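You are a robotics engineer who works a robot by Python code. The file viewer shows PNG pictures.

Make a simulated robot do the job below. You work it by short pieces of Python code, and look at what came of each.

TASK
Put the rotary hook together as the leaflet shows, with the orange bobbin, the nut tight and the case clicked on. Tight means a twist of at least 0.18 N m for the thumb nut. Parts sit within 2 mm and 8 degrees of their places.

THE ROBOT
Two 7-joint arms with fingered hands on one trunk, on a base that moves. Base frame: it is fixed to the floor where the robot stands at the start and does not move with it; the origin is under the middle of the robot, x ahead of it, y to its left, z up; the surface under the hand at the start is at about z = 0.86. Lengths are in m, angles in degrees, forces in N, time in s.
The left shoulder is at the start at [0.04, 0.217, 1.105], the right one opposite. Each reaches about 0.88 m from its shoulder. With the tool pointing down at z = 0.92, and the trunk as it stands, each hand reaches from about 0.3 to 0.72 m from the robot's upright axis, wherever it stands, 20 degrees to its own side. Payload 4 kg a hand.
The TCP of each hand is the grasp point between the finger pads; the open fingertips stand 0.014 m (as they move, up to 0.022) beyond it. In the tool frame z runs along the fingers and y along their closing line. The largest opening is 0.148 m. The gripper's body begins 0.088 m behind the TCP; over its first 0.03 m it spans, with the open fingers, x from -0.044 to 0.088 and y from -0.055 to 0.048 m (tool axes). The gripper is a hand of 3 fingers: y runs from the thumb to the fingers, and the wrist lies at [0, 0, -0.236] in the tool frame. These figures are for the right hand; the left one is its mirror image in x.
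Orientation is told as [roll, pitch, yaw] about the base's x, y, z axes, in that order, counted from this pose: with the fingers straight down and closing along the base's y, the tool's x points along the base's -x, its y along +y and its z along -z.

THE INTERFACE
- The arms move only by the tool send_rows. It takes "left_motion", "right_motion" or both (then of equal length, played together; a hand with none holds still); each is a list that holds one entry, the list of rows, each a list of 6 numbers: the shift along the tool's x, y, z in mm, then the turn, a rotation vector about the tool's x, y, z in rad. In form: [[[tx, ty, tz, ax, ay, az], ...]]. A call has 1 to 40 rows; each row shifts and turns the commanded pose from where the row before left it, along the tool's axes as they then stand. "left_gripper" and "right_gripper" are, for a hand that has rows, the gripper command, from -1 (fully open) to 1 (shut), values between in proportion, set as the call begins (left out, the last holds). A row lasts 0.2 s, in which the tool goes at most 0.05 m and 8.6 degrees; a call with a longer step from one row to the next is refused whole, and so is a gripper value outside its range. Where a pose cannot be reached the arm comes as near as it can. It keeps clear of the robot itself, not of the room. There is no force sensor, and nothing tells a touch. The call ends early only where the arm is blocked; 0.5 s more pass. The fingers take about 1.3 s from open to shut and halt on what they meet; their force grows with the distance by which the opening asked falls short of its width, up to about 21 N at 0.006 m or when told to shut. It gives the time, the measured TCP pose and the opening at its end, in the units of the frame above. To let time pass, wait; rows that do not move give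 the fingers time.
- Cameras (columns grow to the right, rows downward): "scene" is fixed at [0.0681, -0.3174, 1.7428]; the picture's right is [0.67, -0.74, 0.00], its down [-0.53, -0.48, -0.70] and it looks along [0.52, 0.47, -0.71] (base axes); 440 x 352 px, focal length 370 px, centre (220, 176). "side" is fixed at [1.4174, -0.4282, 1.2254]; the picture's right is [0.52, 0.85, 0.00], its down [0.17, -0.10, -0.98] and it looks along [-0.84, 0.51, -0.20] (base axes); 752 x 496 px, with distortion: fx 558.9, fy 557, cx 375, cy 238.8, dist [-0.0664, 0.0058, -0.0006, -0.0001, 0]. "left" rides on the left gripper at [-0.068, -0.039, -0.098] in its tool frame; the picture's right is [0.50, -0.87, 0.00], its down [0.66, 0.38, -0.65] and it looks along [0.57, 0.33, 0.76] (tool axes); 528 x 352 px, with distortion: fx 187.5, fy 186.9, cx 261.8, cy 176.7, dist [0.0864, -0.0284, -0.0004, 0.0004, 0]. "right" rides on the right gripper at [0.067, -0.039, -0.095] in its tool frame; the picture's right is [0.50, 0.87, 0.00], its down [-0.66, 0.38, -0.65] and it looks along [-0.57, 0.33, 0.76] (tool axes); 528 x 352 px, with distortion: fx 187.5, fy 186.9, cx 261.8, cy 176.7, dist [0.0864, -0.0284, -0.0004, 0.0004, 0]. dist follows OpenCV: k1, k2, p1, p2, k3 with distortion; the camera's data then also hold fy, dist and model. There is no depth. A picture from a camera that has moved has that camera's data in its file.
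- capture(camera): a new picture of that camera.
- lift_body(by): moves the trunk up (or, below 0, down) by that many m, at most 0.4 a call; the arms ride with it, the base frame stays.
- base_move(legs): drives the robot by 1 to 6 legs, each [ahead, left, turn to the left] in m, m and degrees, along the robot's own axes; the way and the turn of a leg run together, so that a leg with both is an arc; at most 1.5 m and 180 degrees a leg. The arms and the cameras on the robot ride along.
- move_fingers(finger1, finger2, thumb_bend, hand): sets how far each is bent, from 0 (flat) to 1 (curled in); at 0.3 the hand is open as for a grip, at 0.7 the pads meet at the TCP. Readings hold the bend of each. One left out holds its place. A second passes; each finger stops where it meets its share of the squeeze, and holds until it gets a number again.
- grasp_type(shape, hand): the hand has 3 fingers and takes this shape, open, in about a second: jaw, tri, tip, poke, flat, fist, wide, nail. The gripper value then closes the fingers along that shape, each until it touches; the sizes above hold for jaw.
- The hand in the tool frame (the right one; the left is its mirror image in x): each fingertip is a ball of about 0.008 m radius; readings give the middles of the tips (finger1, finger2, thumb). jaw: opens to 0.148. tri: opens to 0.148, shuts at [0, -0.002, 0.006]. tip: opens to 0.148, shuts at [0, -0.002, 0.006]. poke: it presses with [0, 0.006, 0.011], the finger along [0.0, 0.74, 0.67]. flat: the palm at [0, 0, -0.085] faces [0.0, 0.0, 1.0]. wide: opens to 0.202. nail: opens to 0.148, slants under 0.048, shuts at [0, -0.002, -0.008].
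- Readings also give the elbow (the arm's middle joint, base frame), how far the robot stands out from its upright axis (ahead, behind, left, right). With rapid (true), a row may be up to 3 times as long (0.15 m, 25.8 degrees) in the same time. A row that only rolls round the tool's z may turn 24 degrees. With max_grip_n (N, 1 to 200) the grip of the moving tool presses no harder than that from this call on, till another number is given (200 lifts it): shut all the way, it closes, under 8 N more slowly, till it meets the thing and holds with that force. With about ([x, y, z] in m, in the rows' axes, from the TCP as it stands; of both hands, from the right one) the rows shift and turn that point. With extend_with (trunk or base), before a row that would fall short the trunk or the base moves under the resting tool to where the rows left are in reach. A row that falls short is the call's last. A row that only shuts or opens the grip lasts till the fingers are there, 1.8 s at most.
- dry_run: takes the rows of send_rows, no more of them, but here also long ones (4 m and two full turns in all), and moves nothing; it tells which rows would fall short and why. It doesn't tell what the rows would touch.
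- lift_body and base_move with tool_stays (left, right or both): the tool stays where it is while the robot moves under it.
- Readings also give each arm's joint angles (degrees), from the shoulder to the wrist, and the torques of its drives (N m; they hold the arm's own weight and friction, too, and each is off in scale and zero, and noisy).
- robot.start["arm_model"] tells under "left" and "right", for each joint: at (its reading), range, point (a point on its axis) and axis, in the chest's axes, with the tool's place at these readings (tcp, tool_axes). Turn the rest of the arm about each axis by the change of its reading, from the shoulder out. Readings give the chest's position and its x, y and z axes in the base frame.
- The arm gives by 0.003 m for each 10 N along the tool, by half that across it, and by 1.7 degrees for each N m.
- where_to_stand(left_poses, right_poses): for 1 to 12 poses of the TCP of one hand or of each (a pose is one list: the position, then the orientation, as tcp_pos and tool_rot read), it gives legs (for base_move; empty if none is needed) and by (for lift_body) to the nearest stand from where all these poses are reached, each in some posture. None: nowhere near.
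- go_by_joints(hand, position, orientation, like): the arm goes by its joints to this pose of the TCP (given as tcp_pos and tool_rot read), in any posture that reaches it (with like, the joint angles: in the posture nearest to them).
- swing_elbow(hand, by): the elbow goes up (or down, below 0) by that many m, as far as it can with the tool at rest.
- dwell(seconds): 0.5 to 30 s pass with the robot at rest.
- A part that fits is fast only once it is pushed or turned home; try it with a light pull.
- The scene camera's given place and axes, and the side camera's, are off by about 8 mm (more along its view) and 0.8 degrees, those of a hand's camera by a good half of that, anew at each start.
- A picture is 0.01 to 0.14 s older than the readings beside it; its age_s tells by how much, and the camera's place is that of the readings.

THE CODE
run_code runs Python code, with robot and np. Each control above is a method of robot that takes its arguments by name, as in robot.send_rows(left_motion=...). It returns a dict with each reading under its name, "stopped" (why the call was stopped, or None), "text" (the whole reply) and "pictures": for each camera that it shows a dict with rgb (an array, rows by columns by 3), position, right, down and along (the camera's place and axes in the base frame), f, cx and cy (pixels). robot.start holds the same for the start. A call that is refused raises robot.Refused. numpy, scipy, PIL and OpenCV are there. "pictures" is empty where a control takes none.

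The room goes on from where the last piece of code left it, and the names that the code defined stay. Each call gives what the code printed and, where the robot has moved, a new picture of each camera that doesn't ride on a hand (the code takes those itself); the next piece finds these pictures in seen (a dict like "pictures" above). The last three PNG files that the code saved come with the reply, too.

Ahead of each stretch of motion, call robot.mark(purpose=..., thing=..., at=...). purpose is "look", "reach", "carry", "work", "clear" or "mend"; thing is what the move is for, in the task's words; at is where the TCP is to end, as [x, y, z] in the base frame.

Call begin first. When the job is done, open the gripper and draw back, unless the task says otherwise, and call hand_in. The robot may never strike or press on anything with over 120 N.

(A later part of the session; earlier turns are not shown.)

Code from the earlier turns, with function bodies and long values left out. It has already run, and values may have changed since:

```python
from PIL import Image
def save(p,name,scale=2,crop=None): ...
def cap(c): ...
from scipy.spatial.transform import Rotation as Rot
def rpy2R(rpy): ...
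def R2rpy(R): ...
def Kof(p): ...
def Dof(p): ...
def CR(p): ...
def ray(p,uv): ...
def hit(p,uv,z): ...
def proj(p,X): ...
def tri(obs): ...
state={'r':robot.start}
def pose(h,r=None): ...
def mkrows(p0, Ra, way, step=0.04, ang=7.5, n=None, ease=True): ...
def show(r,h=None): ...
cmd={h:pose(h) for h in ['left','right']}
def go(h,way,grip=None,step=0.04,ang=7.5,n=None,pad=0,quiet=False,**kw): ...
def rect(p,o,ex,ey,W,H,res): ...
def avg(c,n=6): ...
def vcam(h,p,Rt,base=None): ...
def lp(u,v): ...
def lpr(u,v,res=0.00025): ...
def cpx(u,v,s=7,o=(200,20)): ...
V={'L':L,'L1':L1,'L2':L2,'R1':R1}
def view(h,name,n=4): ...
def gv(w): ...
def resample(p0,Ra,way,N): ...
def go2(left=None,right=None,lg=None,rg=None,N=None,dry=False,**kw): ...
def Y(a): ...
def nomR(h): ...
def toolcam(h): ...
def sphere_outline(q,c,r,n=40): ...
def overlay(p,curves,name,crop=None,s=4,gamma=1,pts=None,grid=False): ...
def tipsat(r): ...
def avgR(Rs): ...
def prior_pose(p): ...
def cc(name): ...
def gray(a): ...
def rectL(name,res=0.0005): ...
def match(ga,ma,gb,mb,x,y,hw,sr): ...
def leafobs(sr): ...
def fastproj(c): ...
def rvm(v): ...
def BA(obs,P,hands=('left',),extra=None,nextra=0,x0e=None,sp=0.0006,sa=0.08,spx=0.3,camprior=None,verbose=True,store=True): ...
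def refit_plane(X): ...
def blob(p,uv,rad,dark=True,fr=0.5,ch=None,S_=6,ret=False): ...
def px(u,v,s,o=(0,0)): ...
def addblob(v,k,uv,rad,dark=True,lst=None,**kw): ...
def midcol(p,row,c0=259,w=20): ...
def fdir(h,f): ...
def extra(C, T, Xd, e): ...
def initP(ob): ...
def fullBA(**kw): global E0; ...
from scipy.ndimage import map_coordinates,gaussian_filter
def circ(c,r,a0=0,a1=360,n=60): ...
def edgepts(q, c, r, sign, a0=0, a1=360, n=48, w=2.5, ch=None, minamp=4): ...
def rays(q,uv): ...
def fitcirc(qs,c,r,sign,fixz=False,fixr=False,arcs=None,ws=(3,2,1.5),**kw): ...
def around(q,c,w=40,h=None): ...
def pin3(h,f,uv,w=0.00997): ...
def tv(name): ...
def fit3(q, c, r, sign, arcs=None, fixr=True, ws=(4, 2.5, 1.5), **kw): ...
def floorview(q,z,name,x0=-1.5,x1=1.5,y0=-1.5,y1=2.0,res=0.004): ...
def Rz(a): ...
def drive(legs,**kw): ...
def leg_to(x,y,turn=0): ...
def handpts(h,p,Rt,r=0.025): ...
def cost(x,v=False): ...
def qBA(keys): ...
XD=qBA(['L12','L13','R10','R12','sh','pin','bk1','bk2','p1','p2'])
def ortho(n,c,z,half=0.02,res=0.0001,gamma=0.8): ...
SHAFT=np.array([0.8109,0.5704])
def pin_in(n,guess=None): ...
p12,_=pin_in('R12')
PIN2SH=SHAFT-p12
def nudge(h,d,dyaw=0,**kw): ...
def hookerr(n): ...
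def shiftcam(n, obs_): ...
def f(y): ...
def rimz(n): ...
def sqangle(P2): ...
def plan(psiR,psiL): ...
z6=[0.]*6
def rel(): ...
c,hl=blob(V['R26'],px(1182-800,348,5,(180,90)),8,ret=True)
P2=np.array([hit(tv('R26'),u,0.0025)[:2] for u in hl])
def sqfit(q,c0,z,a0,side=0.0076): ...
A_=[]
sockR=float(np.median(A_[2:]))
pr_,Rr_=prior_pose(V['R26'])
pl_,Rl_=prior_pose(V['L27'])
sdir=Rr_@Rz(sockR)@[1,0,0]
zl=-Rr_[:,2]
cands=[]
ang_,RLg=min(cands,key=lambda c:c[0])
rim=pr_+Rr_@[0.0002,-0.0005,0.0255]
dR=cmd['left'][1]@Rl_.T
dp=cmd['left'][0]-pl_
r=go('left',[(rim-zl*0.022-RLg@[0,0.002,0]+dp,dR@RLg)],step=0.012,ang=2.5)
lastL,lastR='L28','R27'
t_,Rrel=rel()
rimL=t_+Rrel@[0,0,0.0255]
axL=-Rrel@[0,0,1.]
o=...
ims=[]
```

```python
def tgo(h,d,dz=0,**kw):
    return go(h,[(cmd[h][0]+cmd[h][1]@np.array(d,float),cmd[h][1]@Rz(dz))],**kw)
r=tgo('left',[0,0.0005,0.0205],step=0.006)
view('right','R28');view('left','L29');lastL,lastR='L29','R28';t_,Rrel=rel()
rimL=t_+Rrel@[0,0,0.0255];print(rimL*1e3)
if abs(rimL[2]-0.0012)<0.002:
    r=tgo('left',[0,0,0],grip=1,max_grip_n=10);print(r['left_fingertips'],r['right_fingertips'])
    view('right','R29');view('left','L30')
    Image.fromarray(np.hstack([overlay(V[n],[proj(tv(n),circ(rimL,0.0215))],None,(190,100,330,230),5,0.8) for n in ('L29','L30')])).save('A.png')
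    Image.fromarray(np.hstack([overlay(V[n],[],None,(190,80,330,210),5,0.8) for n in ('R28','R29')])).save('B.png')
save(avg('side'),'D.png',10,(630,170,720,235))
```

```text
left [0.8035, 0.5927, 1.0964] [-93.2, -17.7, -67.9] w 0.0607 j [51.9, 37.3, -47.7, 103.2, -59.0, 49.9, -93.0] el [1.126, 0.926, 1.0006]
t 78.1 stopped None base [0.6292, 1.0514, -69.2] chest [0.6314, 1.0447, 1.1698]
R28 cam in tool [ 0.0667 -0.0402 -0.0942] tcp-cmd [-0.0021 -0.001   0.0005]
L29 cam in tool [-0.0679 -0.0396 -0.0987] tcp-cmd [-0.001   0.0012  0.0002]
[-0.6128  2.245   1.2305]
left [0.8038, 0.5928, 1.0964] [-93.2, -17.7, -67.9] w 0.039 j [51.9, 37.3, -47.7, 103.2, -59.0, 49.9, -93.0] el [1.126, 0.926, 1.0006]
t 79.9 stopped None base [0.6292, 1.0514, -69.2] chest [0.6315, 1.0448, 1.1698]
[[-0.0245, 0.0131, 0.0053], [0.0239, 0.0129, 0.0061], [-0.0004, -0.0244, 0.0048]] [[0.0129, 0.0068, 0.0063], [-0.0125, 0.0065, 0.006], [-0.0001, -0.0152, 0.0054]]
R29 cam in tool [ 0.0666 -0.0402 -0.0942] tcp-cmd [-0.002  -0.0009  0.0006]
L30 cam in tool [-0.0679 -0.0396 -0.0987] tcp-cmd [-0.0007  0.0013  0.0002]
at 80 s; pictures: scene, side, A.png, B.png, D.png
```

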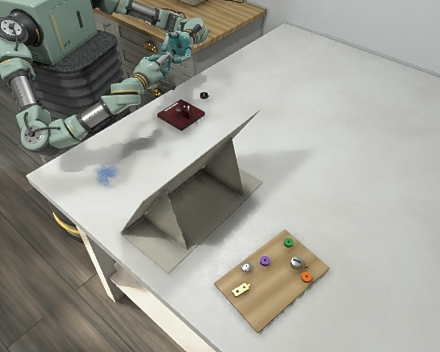

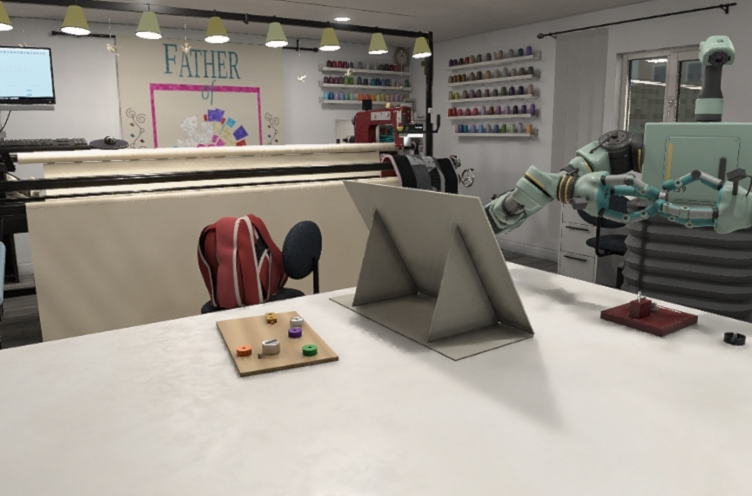

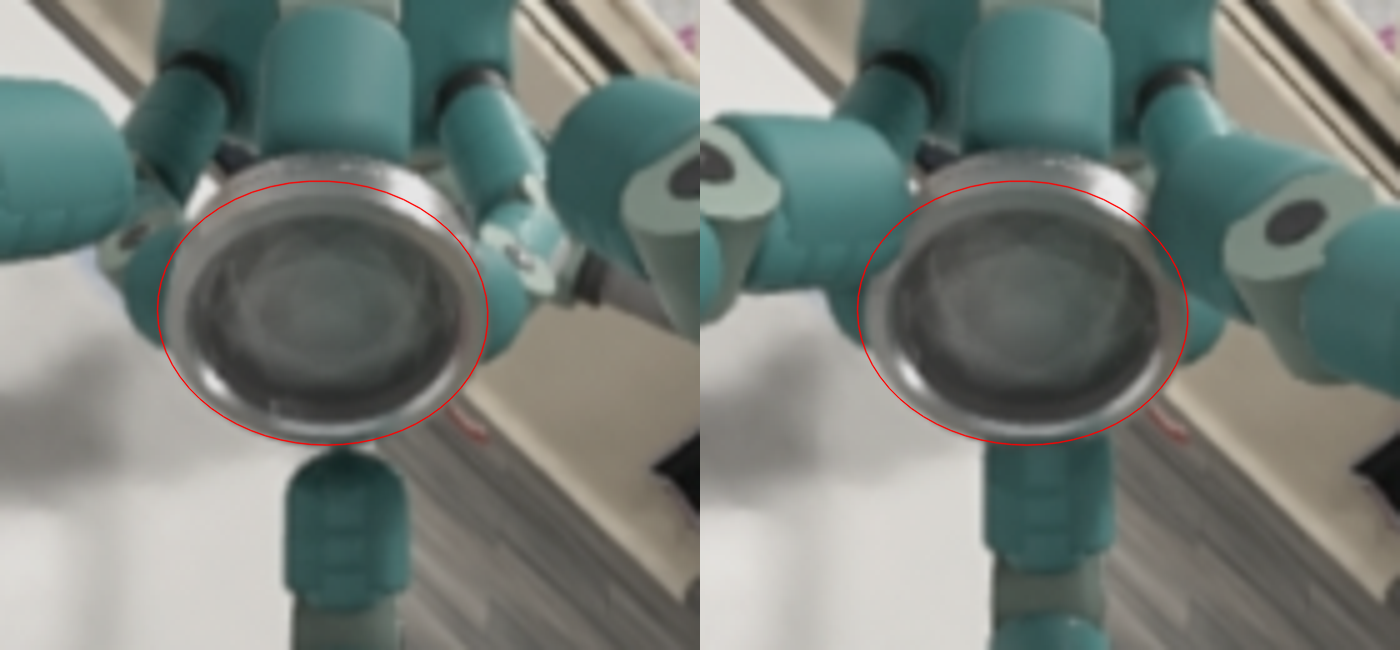

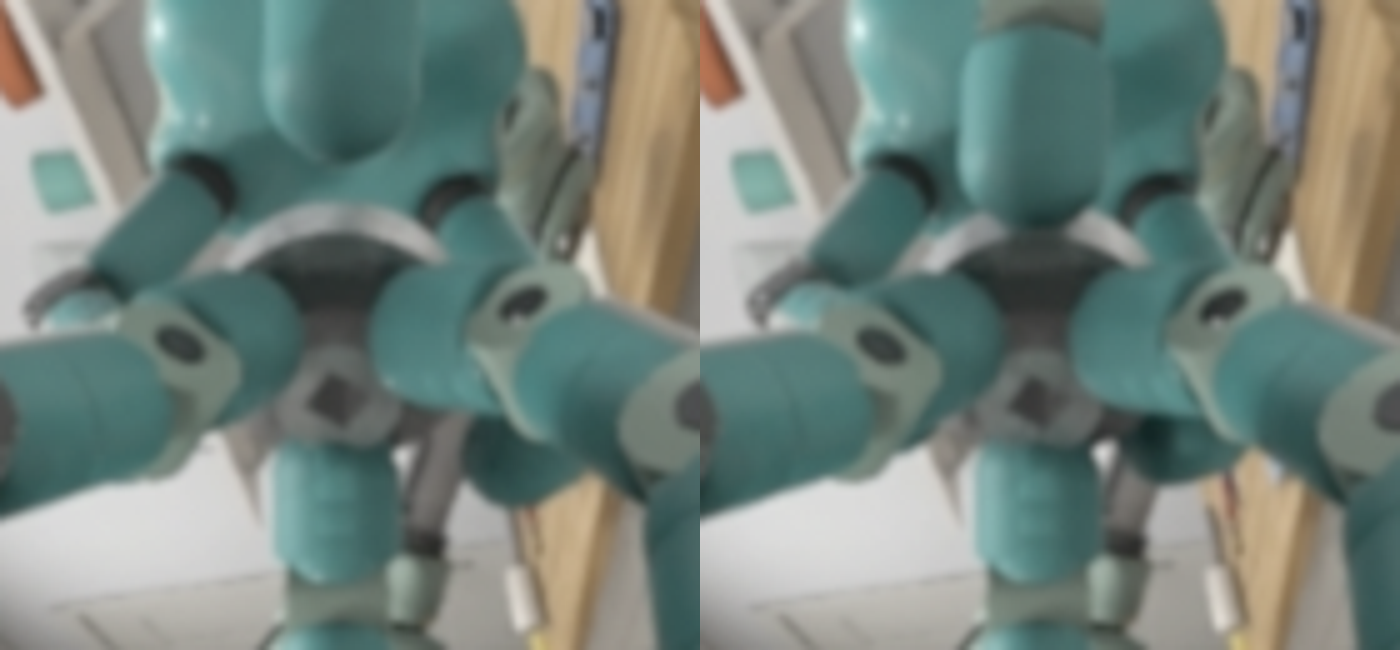

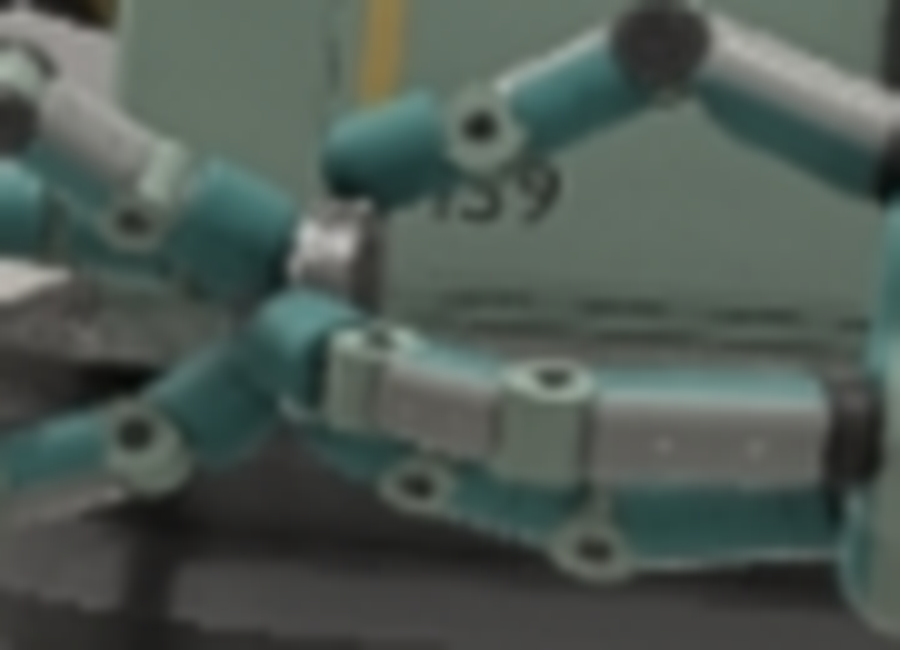

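```python
r=robot.send_rows(right_motion=[[z6]*2+[[0,0,-5,0,0,0],[0,0,-12,0,0,0],[0,0,-18,0,0,0]]],right_gripper=gv(0.055));state['r']=r;show(r)
cmd['right']=(cmd['right'][0]+cmd['right'][1]@[0,0,-0.035],cmd['right'][1])
view('right','R30');view('left','L31');lastL,lastR='L31','R30';t_,Rrel=rel()
q=tv('R30');qt=dict(q,position=t_+Rrel@q['position'],right=Rrel@q['right'],down=Rrel@q['down'],along=Rrel@q['along'])
print([sqfit(qt,[0,0.002],z,30).round(2) for z in (0.0245,0.026)],r['left_fingertips'])
for z in (0.001,0.002,0.003):print(fitcirc([tv('L31')],np.array([0,0.002,z]),0.0178,-1,fixz=True,ws=(2,1.5))[:2])
Image.fromarray(np.hstack([overlay(V['L31'],[],None,(210,115,310,205),7,0.8),overlay(V['R30'],[],None,(210,80,310,170),7,0.8)])).save('A.png')
```

```text
left [0.804, 0.5927, 1.0965] [-93.2, -17.7, -67.9] w 0.0392 j [51.9, 37.3, -47.7, 103.2, -59.0, 49.9, -93.0] el [1.126, 0.926, 1.0006]
right [0.7464, 0.5711, 1.098] [-86.1, -38.4, 108.4] w 0.0543 j [51.5, 42.9, -41.3, 102.1, -64.5, 62.9, -36.5] el [0.3082, 0.6323, 1.0165]
t 82.7 stopped None base [0.6292, 1.0514, -69.2] chest [0.6315, 1.0448, 1.1698]
R30 cam in tool [ 0.0681 -0.0397 -0.0966] tcp-cmd [-0.0019  0.0003  0.0009]
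L31 cam in tool [-0.0678 -0.0397 -0.0988] tcp-cmd [-0.0005  0.0012  0.0003]
[array([ 0.13,  1.93, 31.75,  7.14]), array([-0.6 ,  2.31, 31.73,  7.07])] [[-0.0245, 0.0131, 0.0053], [0.0239, 0.0129, 0.0061], [-0.0004, -0.0244, 0.0048]]
(array([-0.0007,  0.002 ,  0.001 ,  0.0176]), np.float64(0.22245977069587203))
(array([-0.0001,  0.0024,  0.002 ,  0.0178]), np.float64(0.22789445882023923))
(array([0.0006, 0.0028, 0.003 , 0.018 ]), np.float64(0.24134722104654233))
at 83 s; pictures: scene, side, A.png
```

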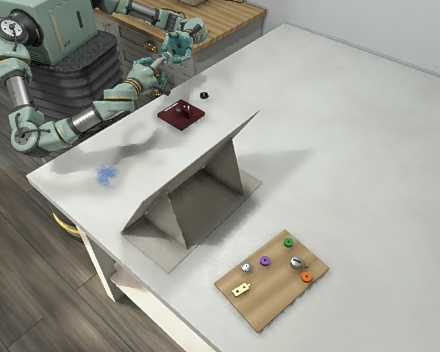

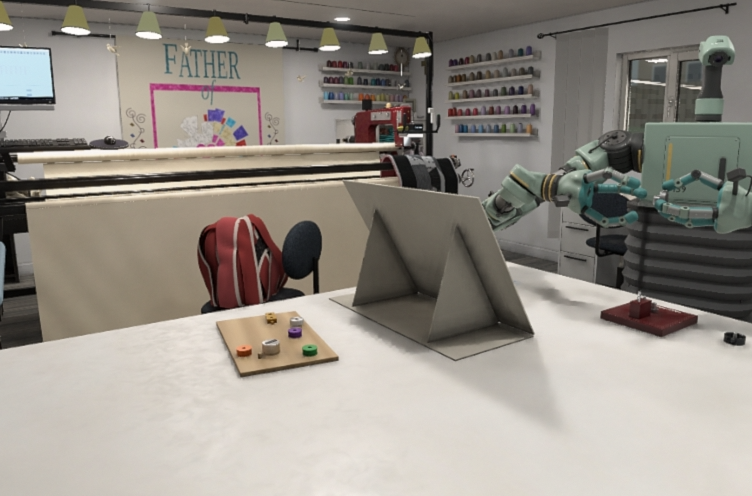

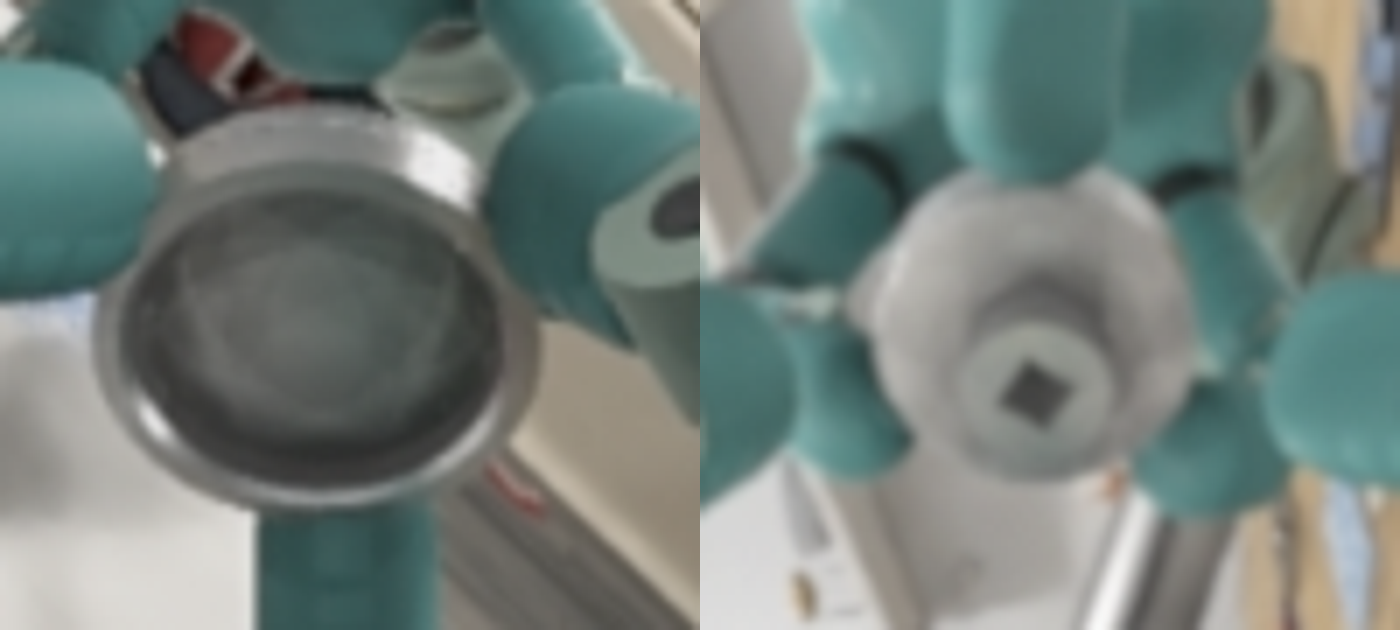

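```python
psi=-55.4;HKL=np.array([-0.0001,0.0021,0.0017])
tgt=np.r_[SHAFT,0]-Y(psi)@[HKL[0],HKL[1],0]
mv=dict(left=[(tgt+[0,0,0.97],Y(psi))],right=[([0.5575,0.564,1.19],Y(72.5))]);go2(**mv,dry=True)
robot.mark(purpose='carry',thing='hook',at=[float(tgt[0]),float(tgt[1]),0.91])
r=go2(**mv,N=15)
view('left','L32');q=cc('L32');print(pin_in('L32')[0],p12)
xc2,rms,E=fitcirc([q],np.r_[SHAFT,0.886],0.009,1,fixz=True,ch=[0,0.5,0.5],ws=(3,2,1.5));print(xc2,prior_pose(V['L32'])[0])
overlay(q,[proj(q,XD[k]) for k in ['pin','bk1','bk2']]+[proj(q,circ(xc2[:3],xc2[3]))],'A.png',(200,10,320,200),6,0.8)
```

```text
13 every row is in reach
left fingertips at the last pose, as now bent (base frame): [[0.833, 0.557, 0.966], [0.805, 0.597, 0.965], [0.788, 0.555, 0.966]]
right fingertips at the last pose, as now bent (base frame): [[0.53, 0.54, 1.184], [0.548, 0.599, 1.184], [0.589, 0.554, 1.185]]
left [0.8077, 0.5694, 0.9705] [-0.2, 0.1, -55.6] w 0.0363 j [105.4, 9.6, -106.3, 85.5, -101.2, 92.7, -32.2] el [1.0031, 0.7708, 1.2575]
right [0.5557, 0.5633, 1.1899] [-0.3, -0.1, 72.0] w 0.0543 j [125.0, 45.0, -91.0, 100.7, -112.7, 137.5, -43.1] el [0.3009, 0.6353, 1.3297]
t 86.9 stopped None base [0.6292, 1.0514, -69.2] chest [0.6309, 1.0447, 1.1695]
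L32 cam in tool [-0.0677 -0.0387 -0.0981] tcp-cmd [-0.0014  0.0001  0.0005]
[0.8128 0.5338] [0.8122 0.5343]
[0.8113 0.5697 0.886  0.009 ] [0.8077 0.5695 0.9704]
at 87 s; pictures: scene, side, A.png
```

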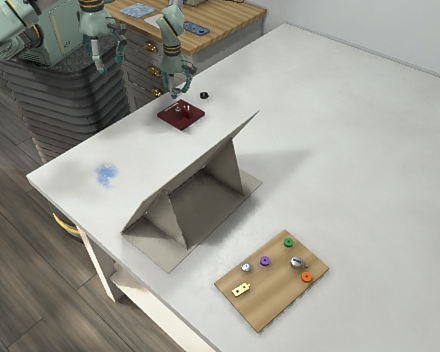

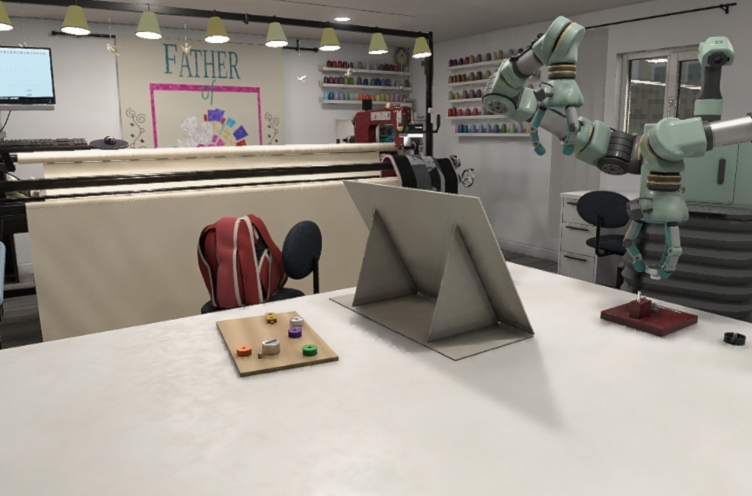

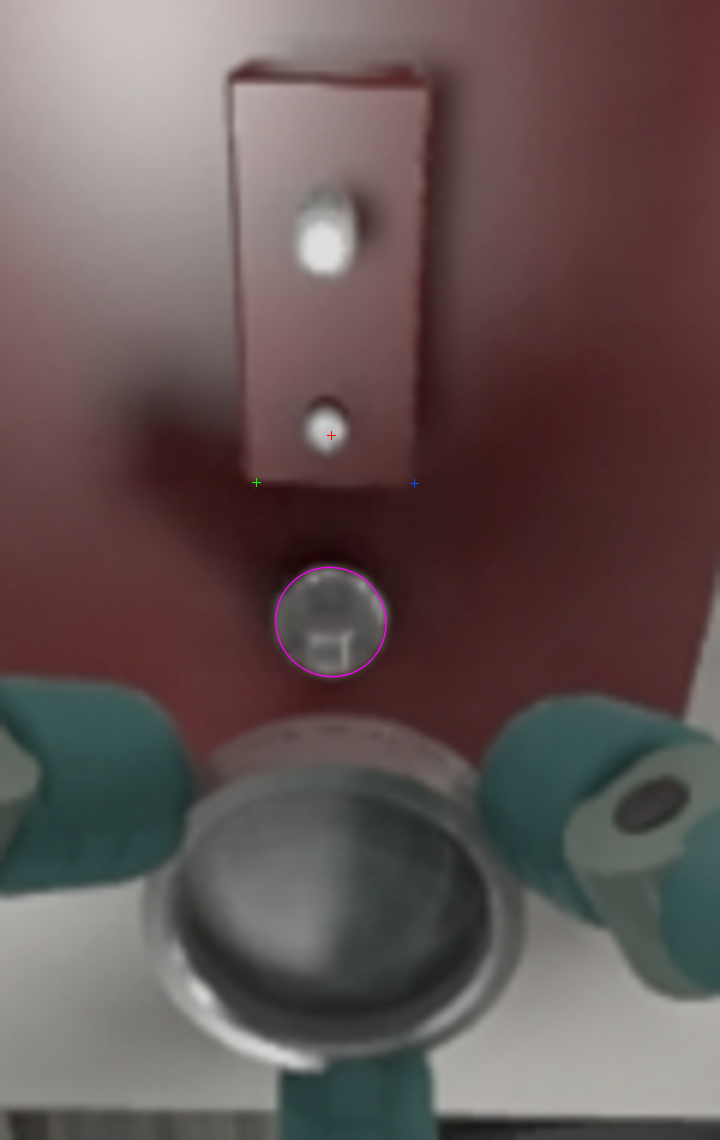

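```python
def hookL(n):
    x=fitcirc([tv(n)],np.array([0,0.002,0.0017]),0.021,0,fixz=True,ws=(2,1.5),ch=[0,0,1],arcs=[(-60,120)])[0]
    xi=fitcirc([tv(n)],np.array([0,0.002,0.0017]),0.0178,-1,fixz=True,ws=(2,1.5))[0];return x*1e3,xi*1e3
print(hookL('L31'),hookL('L32'))
def errL(n,obj,ref=None):
    pp,RR=prior_pose(V[n]);pn,c=pin_in(n);e=(pp+RR@obj)[:2]-pn-PIN2SH
    print(n,'tcp',pp,R2rpy(RR).round(2),'err mm',e*1e3,'by readings',((pp+RR@obj)[:2]-SHAFT)*1e3);return e
e=errL('L32',[0,0.00205,0.0247])
r=nudge('left',[-e[0],-e[1],-0.0452],0.2,step=0.012)
view('left','L33');e=errL('L33',[0,0.00205,0.0247]);print(hookL('L33'),r['left_fingertips'])
overlay(V['L33'],[pin_in('L33')[1],proj(tv('L33'),circ(HKL,0.021))],'A.png',(200,30,320,200),6,0.8)
```

```text
(array([-1.7274,  1.613 ,  1.7   , 21.4979]), array([-0.237 ,  2.2473,  1.7   , 17.7287])) (array([ 0.098 ,  1.8836,  1.7   , 20.9928]), array([-0.7256,  1.7108,  1.7   , 17.4524]))
L32 tcp [0.8077 0.5695 0.9704] [ -0.26   0.04 -55.61] err mm [-2.2156  0.6464] by readings [-1.5713  0.1606]
left [0.8105, 0.5689, 0.9267] [-0.2, 0.1, -55.1] w 0.0369 j [101.0, 9.6, -107.9, 85.5, -103.8, 89.0, -29.5] el [1.0031, 0.7644, 1.2306]
t 88.9 stopped None base [0.6292, 1.0514, -69.2] chest [0.6308, 1.0447, 1.1695]
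L33 cam in tool [-0.0668 -0.0387 -0.097 ] tcp-cmd [-0.0008  0.0003  0.0019]
L33 tcp [0.8103 0.5694 0.9261] [ -0.24   0.08 -55.15] err mm [ 1.139  -0.0998] by readings [1.0136 0.1443]
(array([-0.3249,  1.5692,  1.7   , 21.4619]), array([-0.8809,  1.5123,  1.7   , 17.48  ])) [[-0.0243, 0.0131, 0.0061], [0.0239, 0.0129, 0.0061], [0.0003, -0.0257, 0.0066]]
at 89 s; pictures: scene, side, A.png
```

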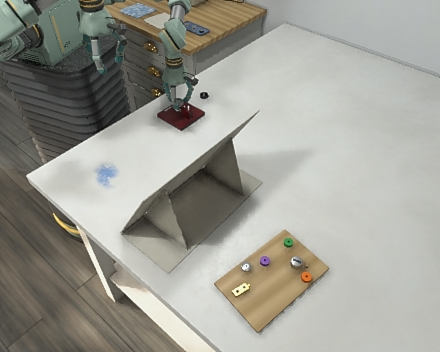

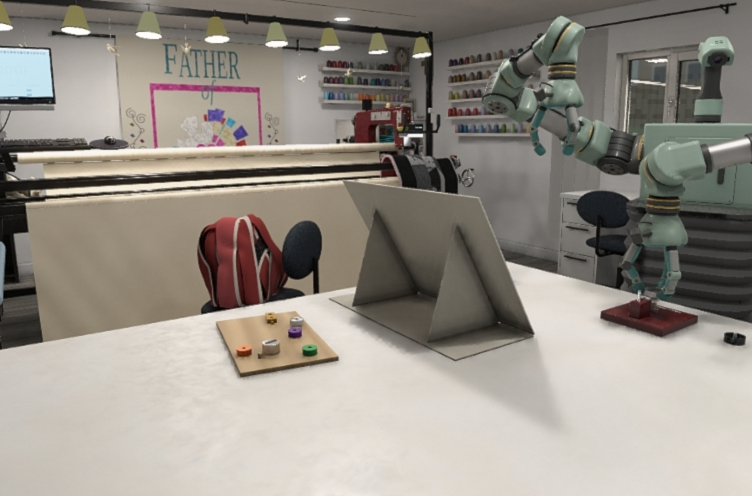

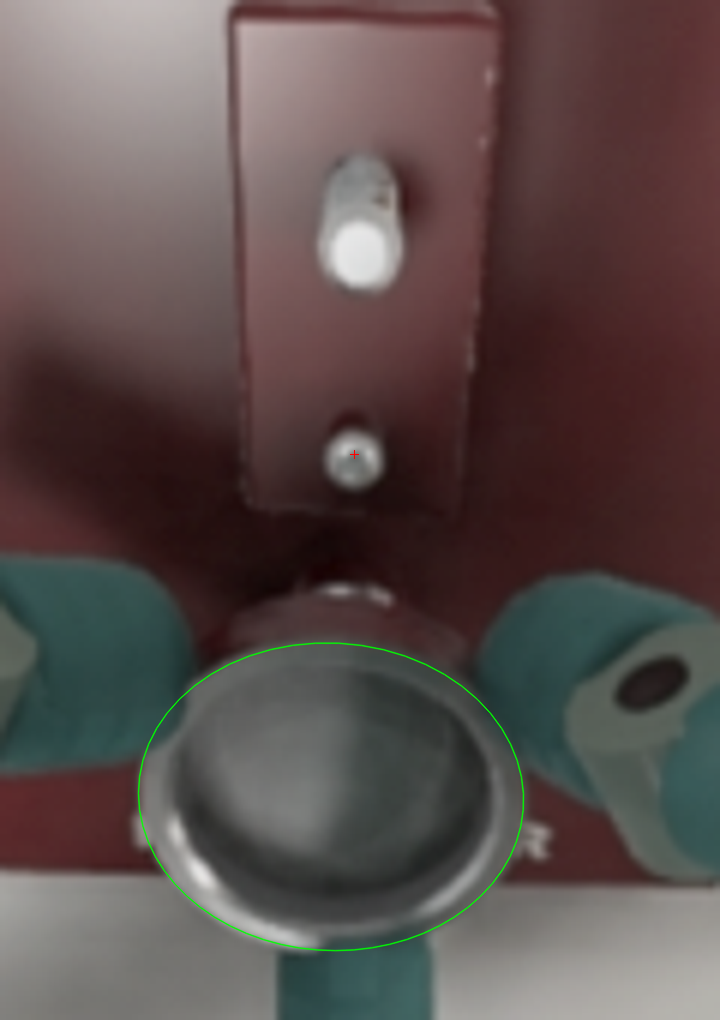

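```python
p,Rc=cmd['left']
r=go('left',[(p+[-0.0007,0.0006,-0.002],Rc),(p+[-0.0007,0.0006,-0.010],Rc)],step=0.0025)
view('left','L34');e=errL('L34',[0,0.00205,0.0247]);print(hookL('L34'),r['left_fingertips'],r['left_joint torques'])
overlay(V['L34'],[pin_in('L34')[1],proj(tv('L34'),circ(HKL,0.021))],'A.png',(200,30,320,200),6,0.8)
```

```text
left [0.8099, 0.5691, 0.9163] [-0.2, 0.1, -55.1] w 0.0369 j [100.0, 9.5, -108.3, 85.5, -104.4, 88.2, -28.9] el [1.0069, 0.7631, 1.2259]
t 90.2 stopped None base [0.6292, 1.0514, -69.2] chest [0.6308, 1.0447, 1.1695]
L34 cam in tool [-0.0677 -0.0381 -0.0978] tcp-cmd [-0.0007 -0.0001  0.0015]
L34 tcp [0.8102 0.5694 0.9162] [ -0.25   0.1  -55.12] err mm [0.7479 0.2074] by readings [0.8294 0.1661]
(array([ 0.2235,  1.6853,  1.7   , 21.1083]), array([-0.6126,  1.1618,  1.7   , 17.3456])) [[-0.0243, 0.0131, 0.0061], [0.0239, 0.0129, 0.0061], [0.0003, -0.0257, 0.0066]] [27.8, 1.44, 5.7, -1.42, -0.12, -0.13, 0.06]
at 90 s; pictures: scene, side, A.png
```

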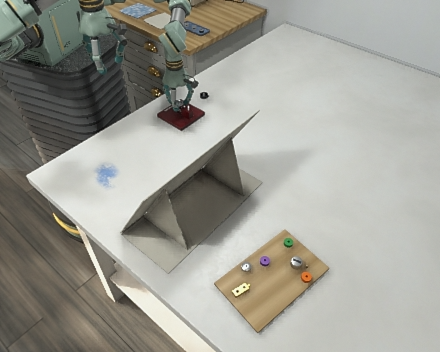

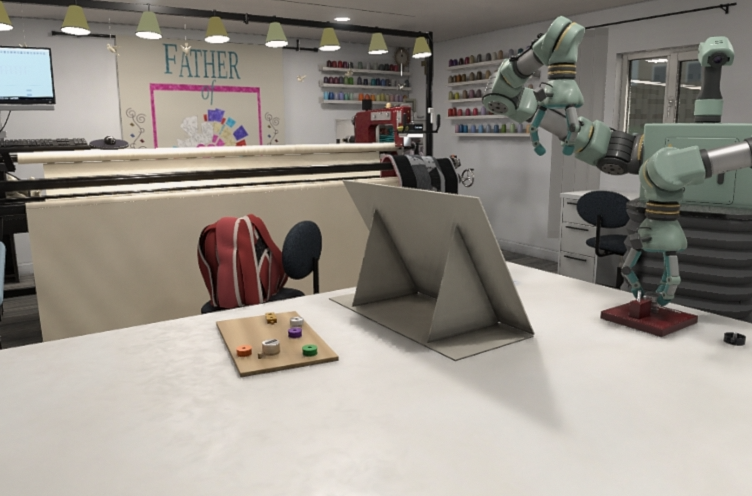

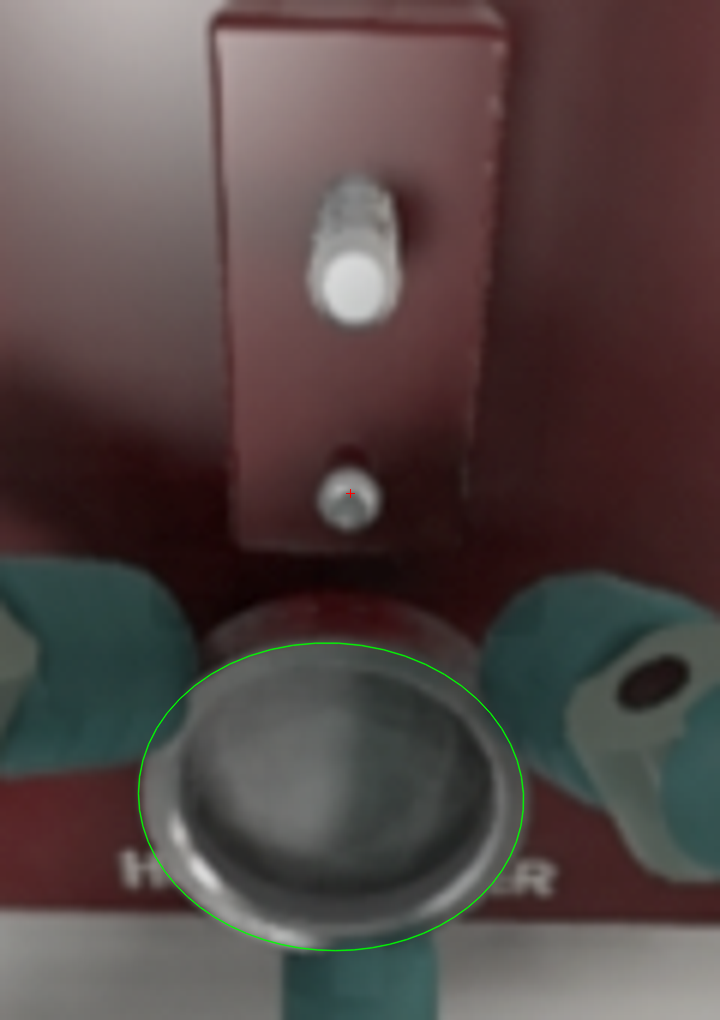

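```python
r=nudge('left',[-0.0002,0,-0.0052],step=0.002)
view('left','L35');e=errL('L35',[0,0.00205,0.0247]);print(hookL('L35'))
robot.mark(purpose='clear',thing='hook',at=[0.81,0.569,0.95])
r=robot.send_rows(left_motion=[[z6]*2+[[0,0,-4,0,0,0],[0,0,-14,0,0,0],[0,0,-22,0,0,0]]],left_gripper=gv(0.056));state['r']=r;show(r,'left')
cmd['left']=(cmd['left'][0]+[0,0,0.04],cmd['left'][1])
view('left','L36');q=cc('L36');pn,c=pin_in('L36');print(pn)
for z in (0.907,0.909,0.911):print(fitcirc([q],np.r_[pn+PIN2SH,z],0.0178,-1,fixz=True,ws=(3,2,1.5))[:2],pn+PIN2SH)
overlay(q,[c,proj(q,circ(np.r_[pn+PIN2SH,0.909],0.021))],'A.png',(200,20,320,170),7,0.8);save(avg('side'),'D.png',8,(590,260,752,355))
```

```text
left [0.8112, 0.5695, 0.9109] [-0.2, 0.1, -55.1] w 0.0369 j [99.5, 9.4, -108.5, 85.5, -104.7, 87.8, -28.6] el [1.0045, 0.7632, 1.2188]
t 91.1 stopped None base [0.6292, 1.0514, -69.2] chest [0.6308, 1.0447, 1.1695]
L35 cam in tool [-0.0665 -0.0411 -0.0977] tcp-cmd [0.0008 0.0003 0.0013]
L35 tcp [0.8099 0.5695 0.9108] [ -0.21   0.12 -55.1 ] err mm [-0.0036  0.5189] by readings [0.5414 0.303 ]
(array([ 0.013 ,  1.6036,  1.7   , 21.2086]), array([-0.6378,  1.1821,  1.7   , 17.374 ]))
left [0.8096, 0.5697, 0.9497] [-0.3, 0.0, -55.2] w 0.0552 j [103.5, 9.8, -107.1, 85.9, -102.3, 90.9, -30.6] el [1.0056, 0.7654, 1.2425]
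t 93.4 stopped None base [0.6292, 1.0514, -69.2] chest [0.6306, 1.0451, 1.1695]
L36 cam in tool [-0.0672 -0.0372 -0.0982] tcp-cmd [-0.0008  0.0005  0.0001]
[0.8128 0.5339]
(array([0.8111, 0.5701, 0.907 , 0.0174]), np.float64(0.09745026196446988)) [0.8115 0.5701]
(array([0.8112, 0.5691, 0.909 , 0.0171]), np.float64(0.10755795760307531)) [0.8115 0.5701]
(array([0.8112, 0.568 , 0.911 , 0.0169]), np.float64(0.11534565461900365)) [0.8115 0.5701]
at 93 s; pictures: scene, side, A.png, D.png
```

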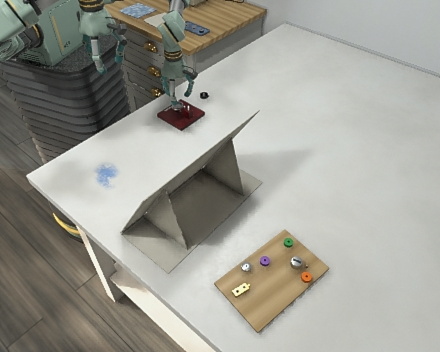

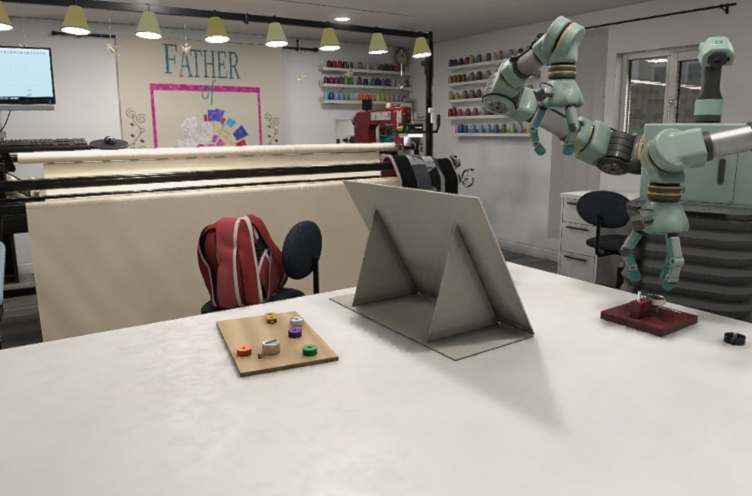

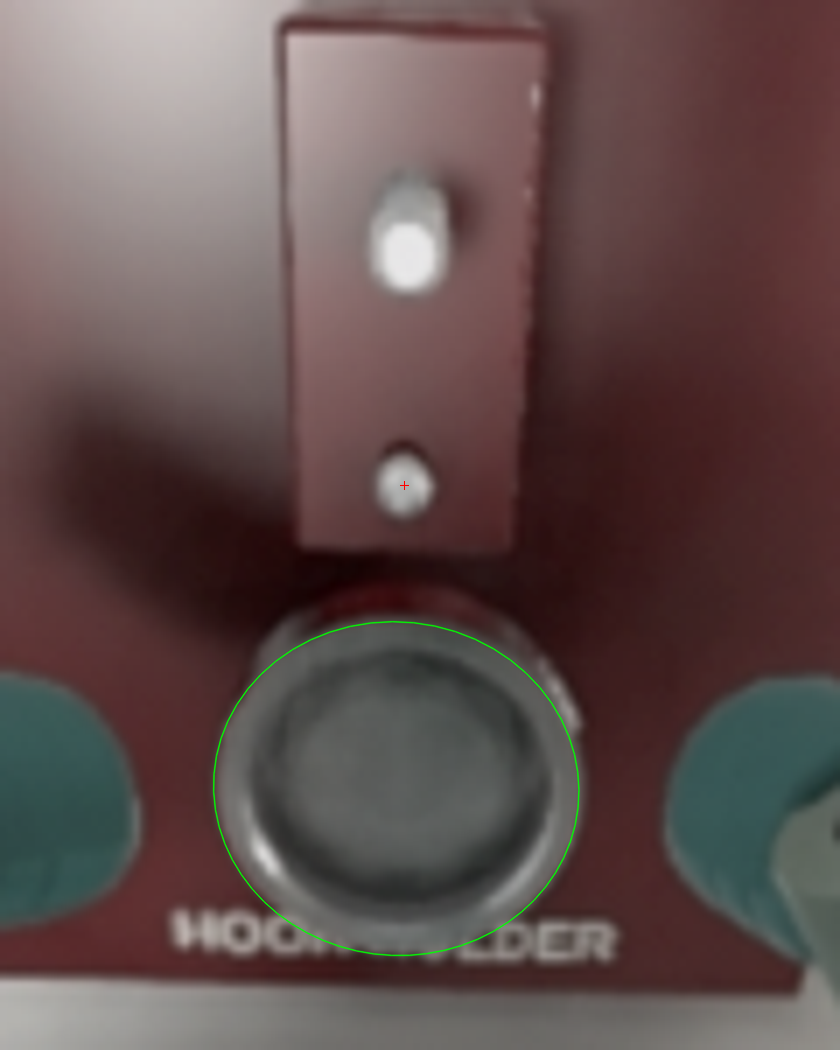

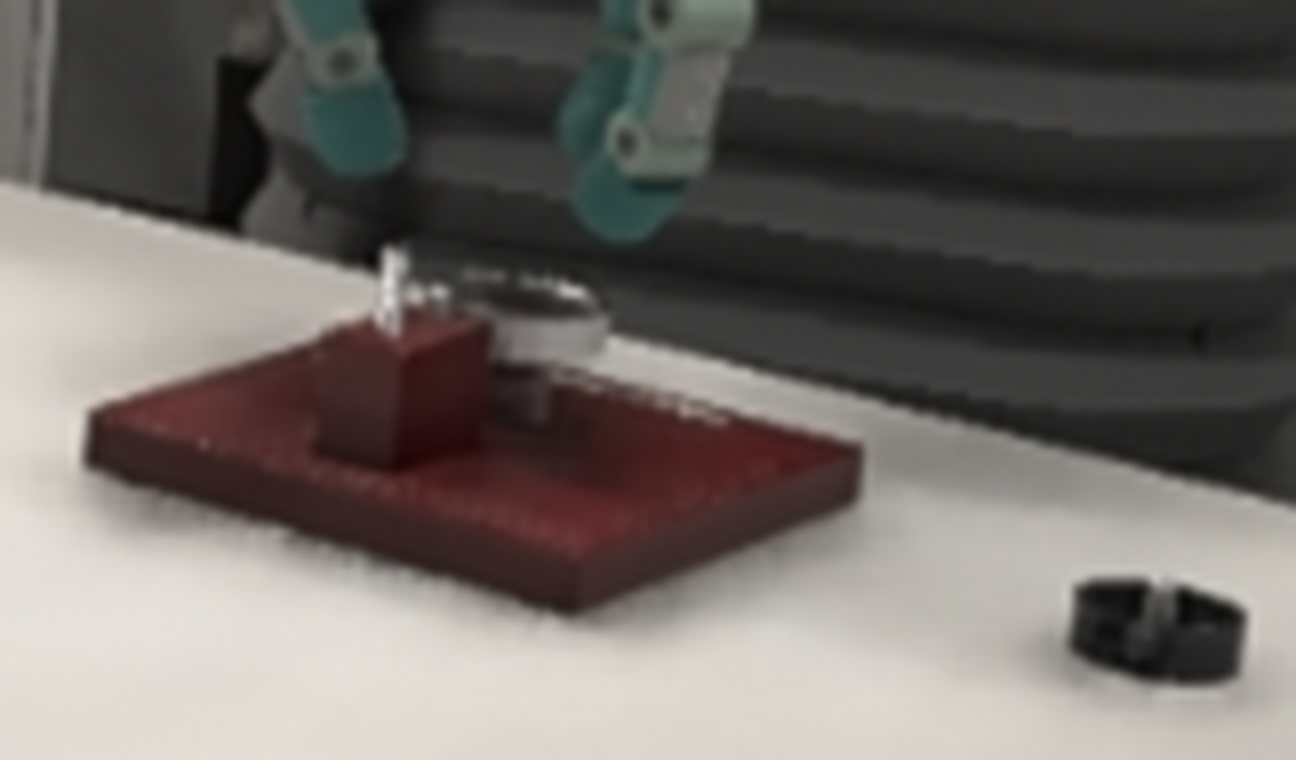

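```python
bp=hit(cc('L25'),px(1173-800,375,5,(180,90)),0.878);print(bp)
robot.mark(purpose='reach',thing='basket',at=[float(bp[0]),float(bp[1]),0.877])
t=np.r_[bp[:2],0]-Y(-57.6)@[-0.0015,0.0015,0]
r=go2(left=[(t+[-0.04,-0.004,0.95],Y(-57.6)),(t+[0,0,0.905],Y(-57.6))],N=6)
view('left','L37');q=cc('L37')
overlay(q,[proj(q,bp)],'A.png',(205,85,315,185),8,0.6)
```

```text
[0.9633 0.5832 0.878 ]
left [0.9616, 0.5834, 0.9056] [-0.2, -0.2, -57.4] w 0.0552 j [100.6, 26.1, -112.7, 86.4, -104.2, 86.1, -46.5] el [1.0943, 0.8232, 1.2224]
right [0.5561, 0.5641, 1.1904] [-0.3, -0.1, 72.0] w 0.0543 j [125.0, 45.1, -91.0, 100.7, -112.7, 137.5, -43.2] el [0.3009, 0.6353, 1.3297]
t 95.3 stopped None base [0.6292, 1.0514, -69.2] chest [0.6313, 1.0452, 1.1695]
L37 cam in tool [-0.0676 -0.038  -0.0983] tcp-cmd [ 0.0003 -0.0002  0.0006]
at 95 s; pictures: scene, side, A.png
```

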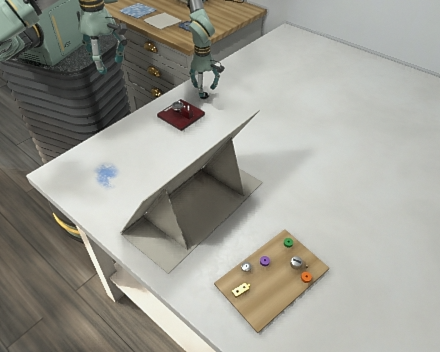

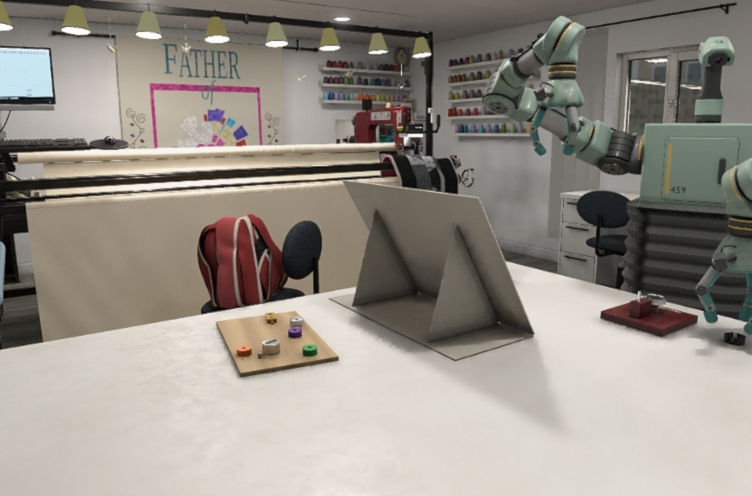

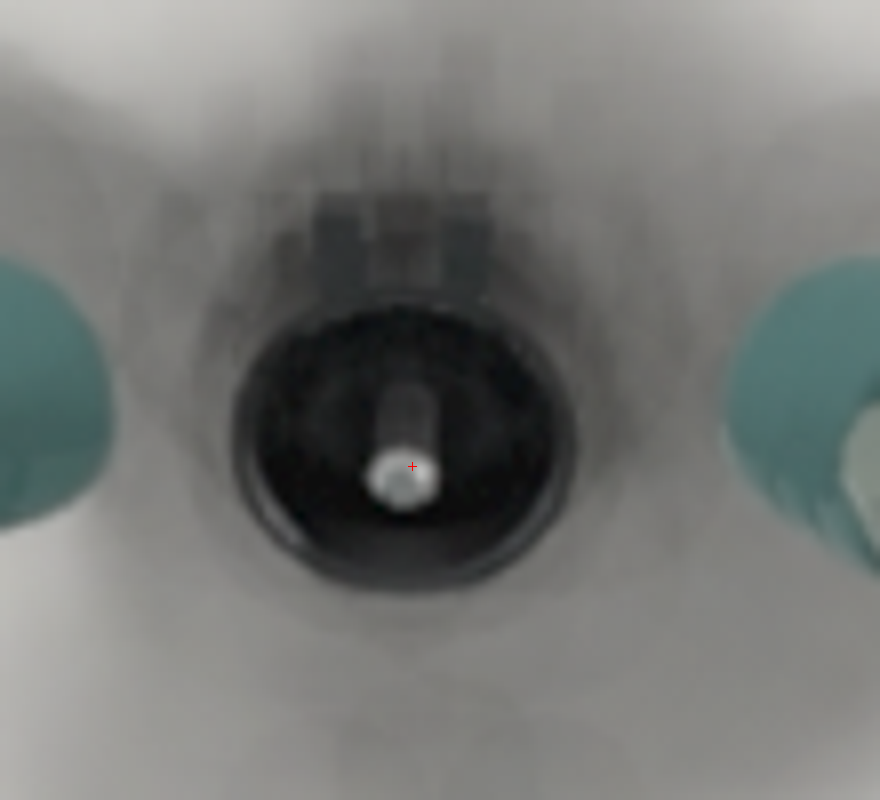

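```python
for n in ('L37','L25'):
    print(fitcirc([cc(n)],np.array([0.9635,0.584,0.874]),0.0171,-1,fixr=True,ch=[1,0,0],arcs=[(-10,190)])[:2])
xb=fitcirc([cc('L37')],np.array([0.9635,0.584,0.874]),0.0171,-1,fixz=True,ch=[1,0,0],arcs=[(-10,190)])[0];print(xb,hit(cc('L37'),px(403,482,8,(205,85)),0.879))
bp=hit(cc('L37'),px(403,482,8,(205,85)),0.879)
off=prior_pose(V['L37'])[0]-cmd['left'][0];print(off)
t=np.r_[bp[:2],0.8775]-Y(-57.6)@[-0.001,0.0015,0]-off
r=go('left',[(t,Y(-57.6))],step=0.012)
view('left','L38');print(prior_pose(V['L38'])[0],r['left_fingertips'])
r=tgo('left',[0,0,0],grip=1,max_grip_n=10);view('left','L39');print(r['left_fingertips'])
Image.fromarray(np.hstack([overlay(V[n],[],None,(200,100,320,220),6,0.6) for n in ('L38','L39')])).save('A.png')
```

```text
(array([0.9642, 0.5853, 0.8722, 0.0171]), np.float64(0.0964228359446596))
(array([0.9634, 0.5836, 0.8729, 0.0171]), np.float64(0.1062182653149364))
[0.9642 0.5843 0.874  0.0169] [0.9642 0.5844 0.879 ]
[0.0006 0.0002 0.0008]
left [0.9614, 0.5833, 0.8779] [-0.2, -0.2, -57.4] w 0.0552 j [97.7, 25.8, -113.2, 85.8, -105.7, 83.6, -45.1] el [1.091, 0.8225, 1.205]
t 96.6 stopped None base [0.6292, 1.0514, -69.2] chest [0.6313, 1.0444, 1.1679]
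L38 cam in tool [-0.0671 -0.0394 -0.0983] tcp-cmd [-0.0004 -0.001   0.0012]
[0.961  0.5835 0.878 ] [[-0.0308, 0.0181, 0.0066], [0.0312, 0.018, 0.0051], [0.0, -0.0359, 0.0061]]
left [0.9612, 0.5834, 0.8777] [-0.2, -0.2, -57.4] w 0.0305 j [97.7, 25.8, -113.2, 85.9, -105.7, 83.6, -45.1] el [1.091, 0.8225, 1.205]
t 98.6 stopped None base [0.6292, 1.0514, -69.2] chest [0.6313, 1.0444, 1.1679]
L39 cam in tool [-0.0671 -0.0394 -0.0984] tcp-cmd [-0.0006 -0.0009  0.001 ]
[[-0.0176, 0.0107, 0.0055], [0.0209, 0.0125, 0.0051], [-0.0005, -0.0219, 0.0046]]
at 99 s; pictures: scene, side, A.png
```

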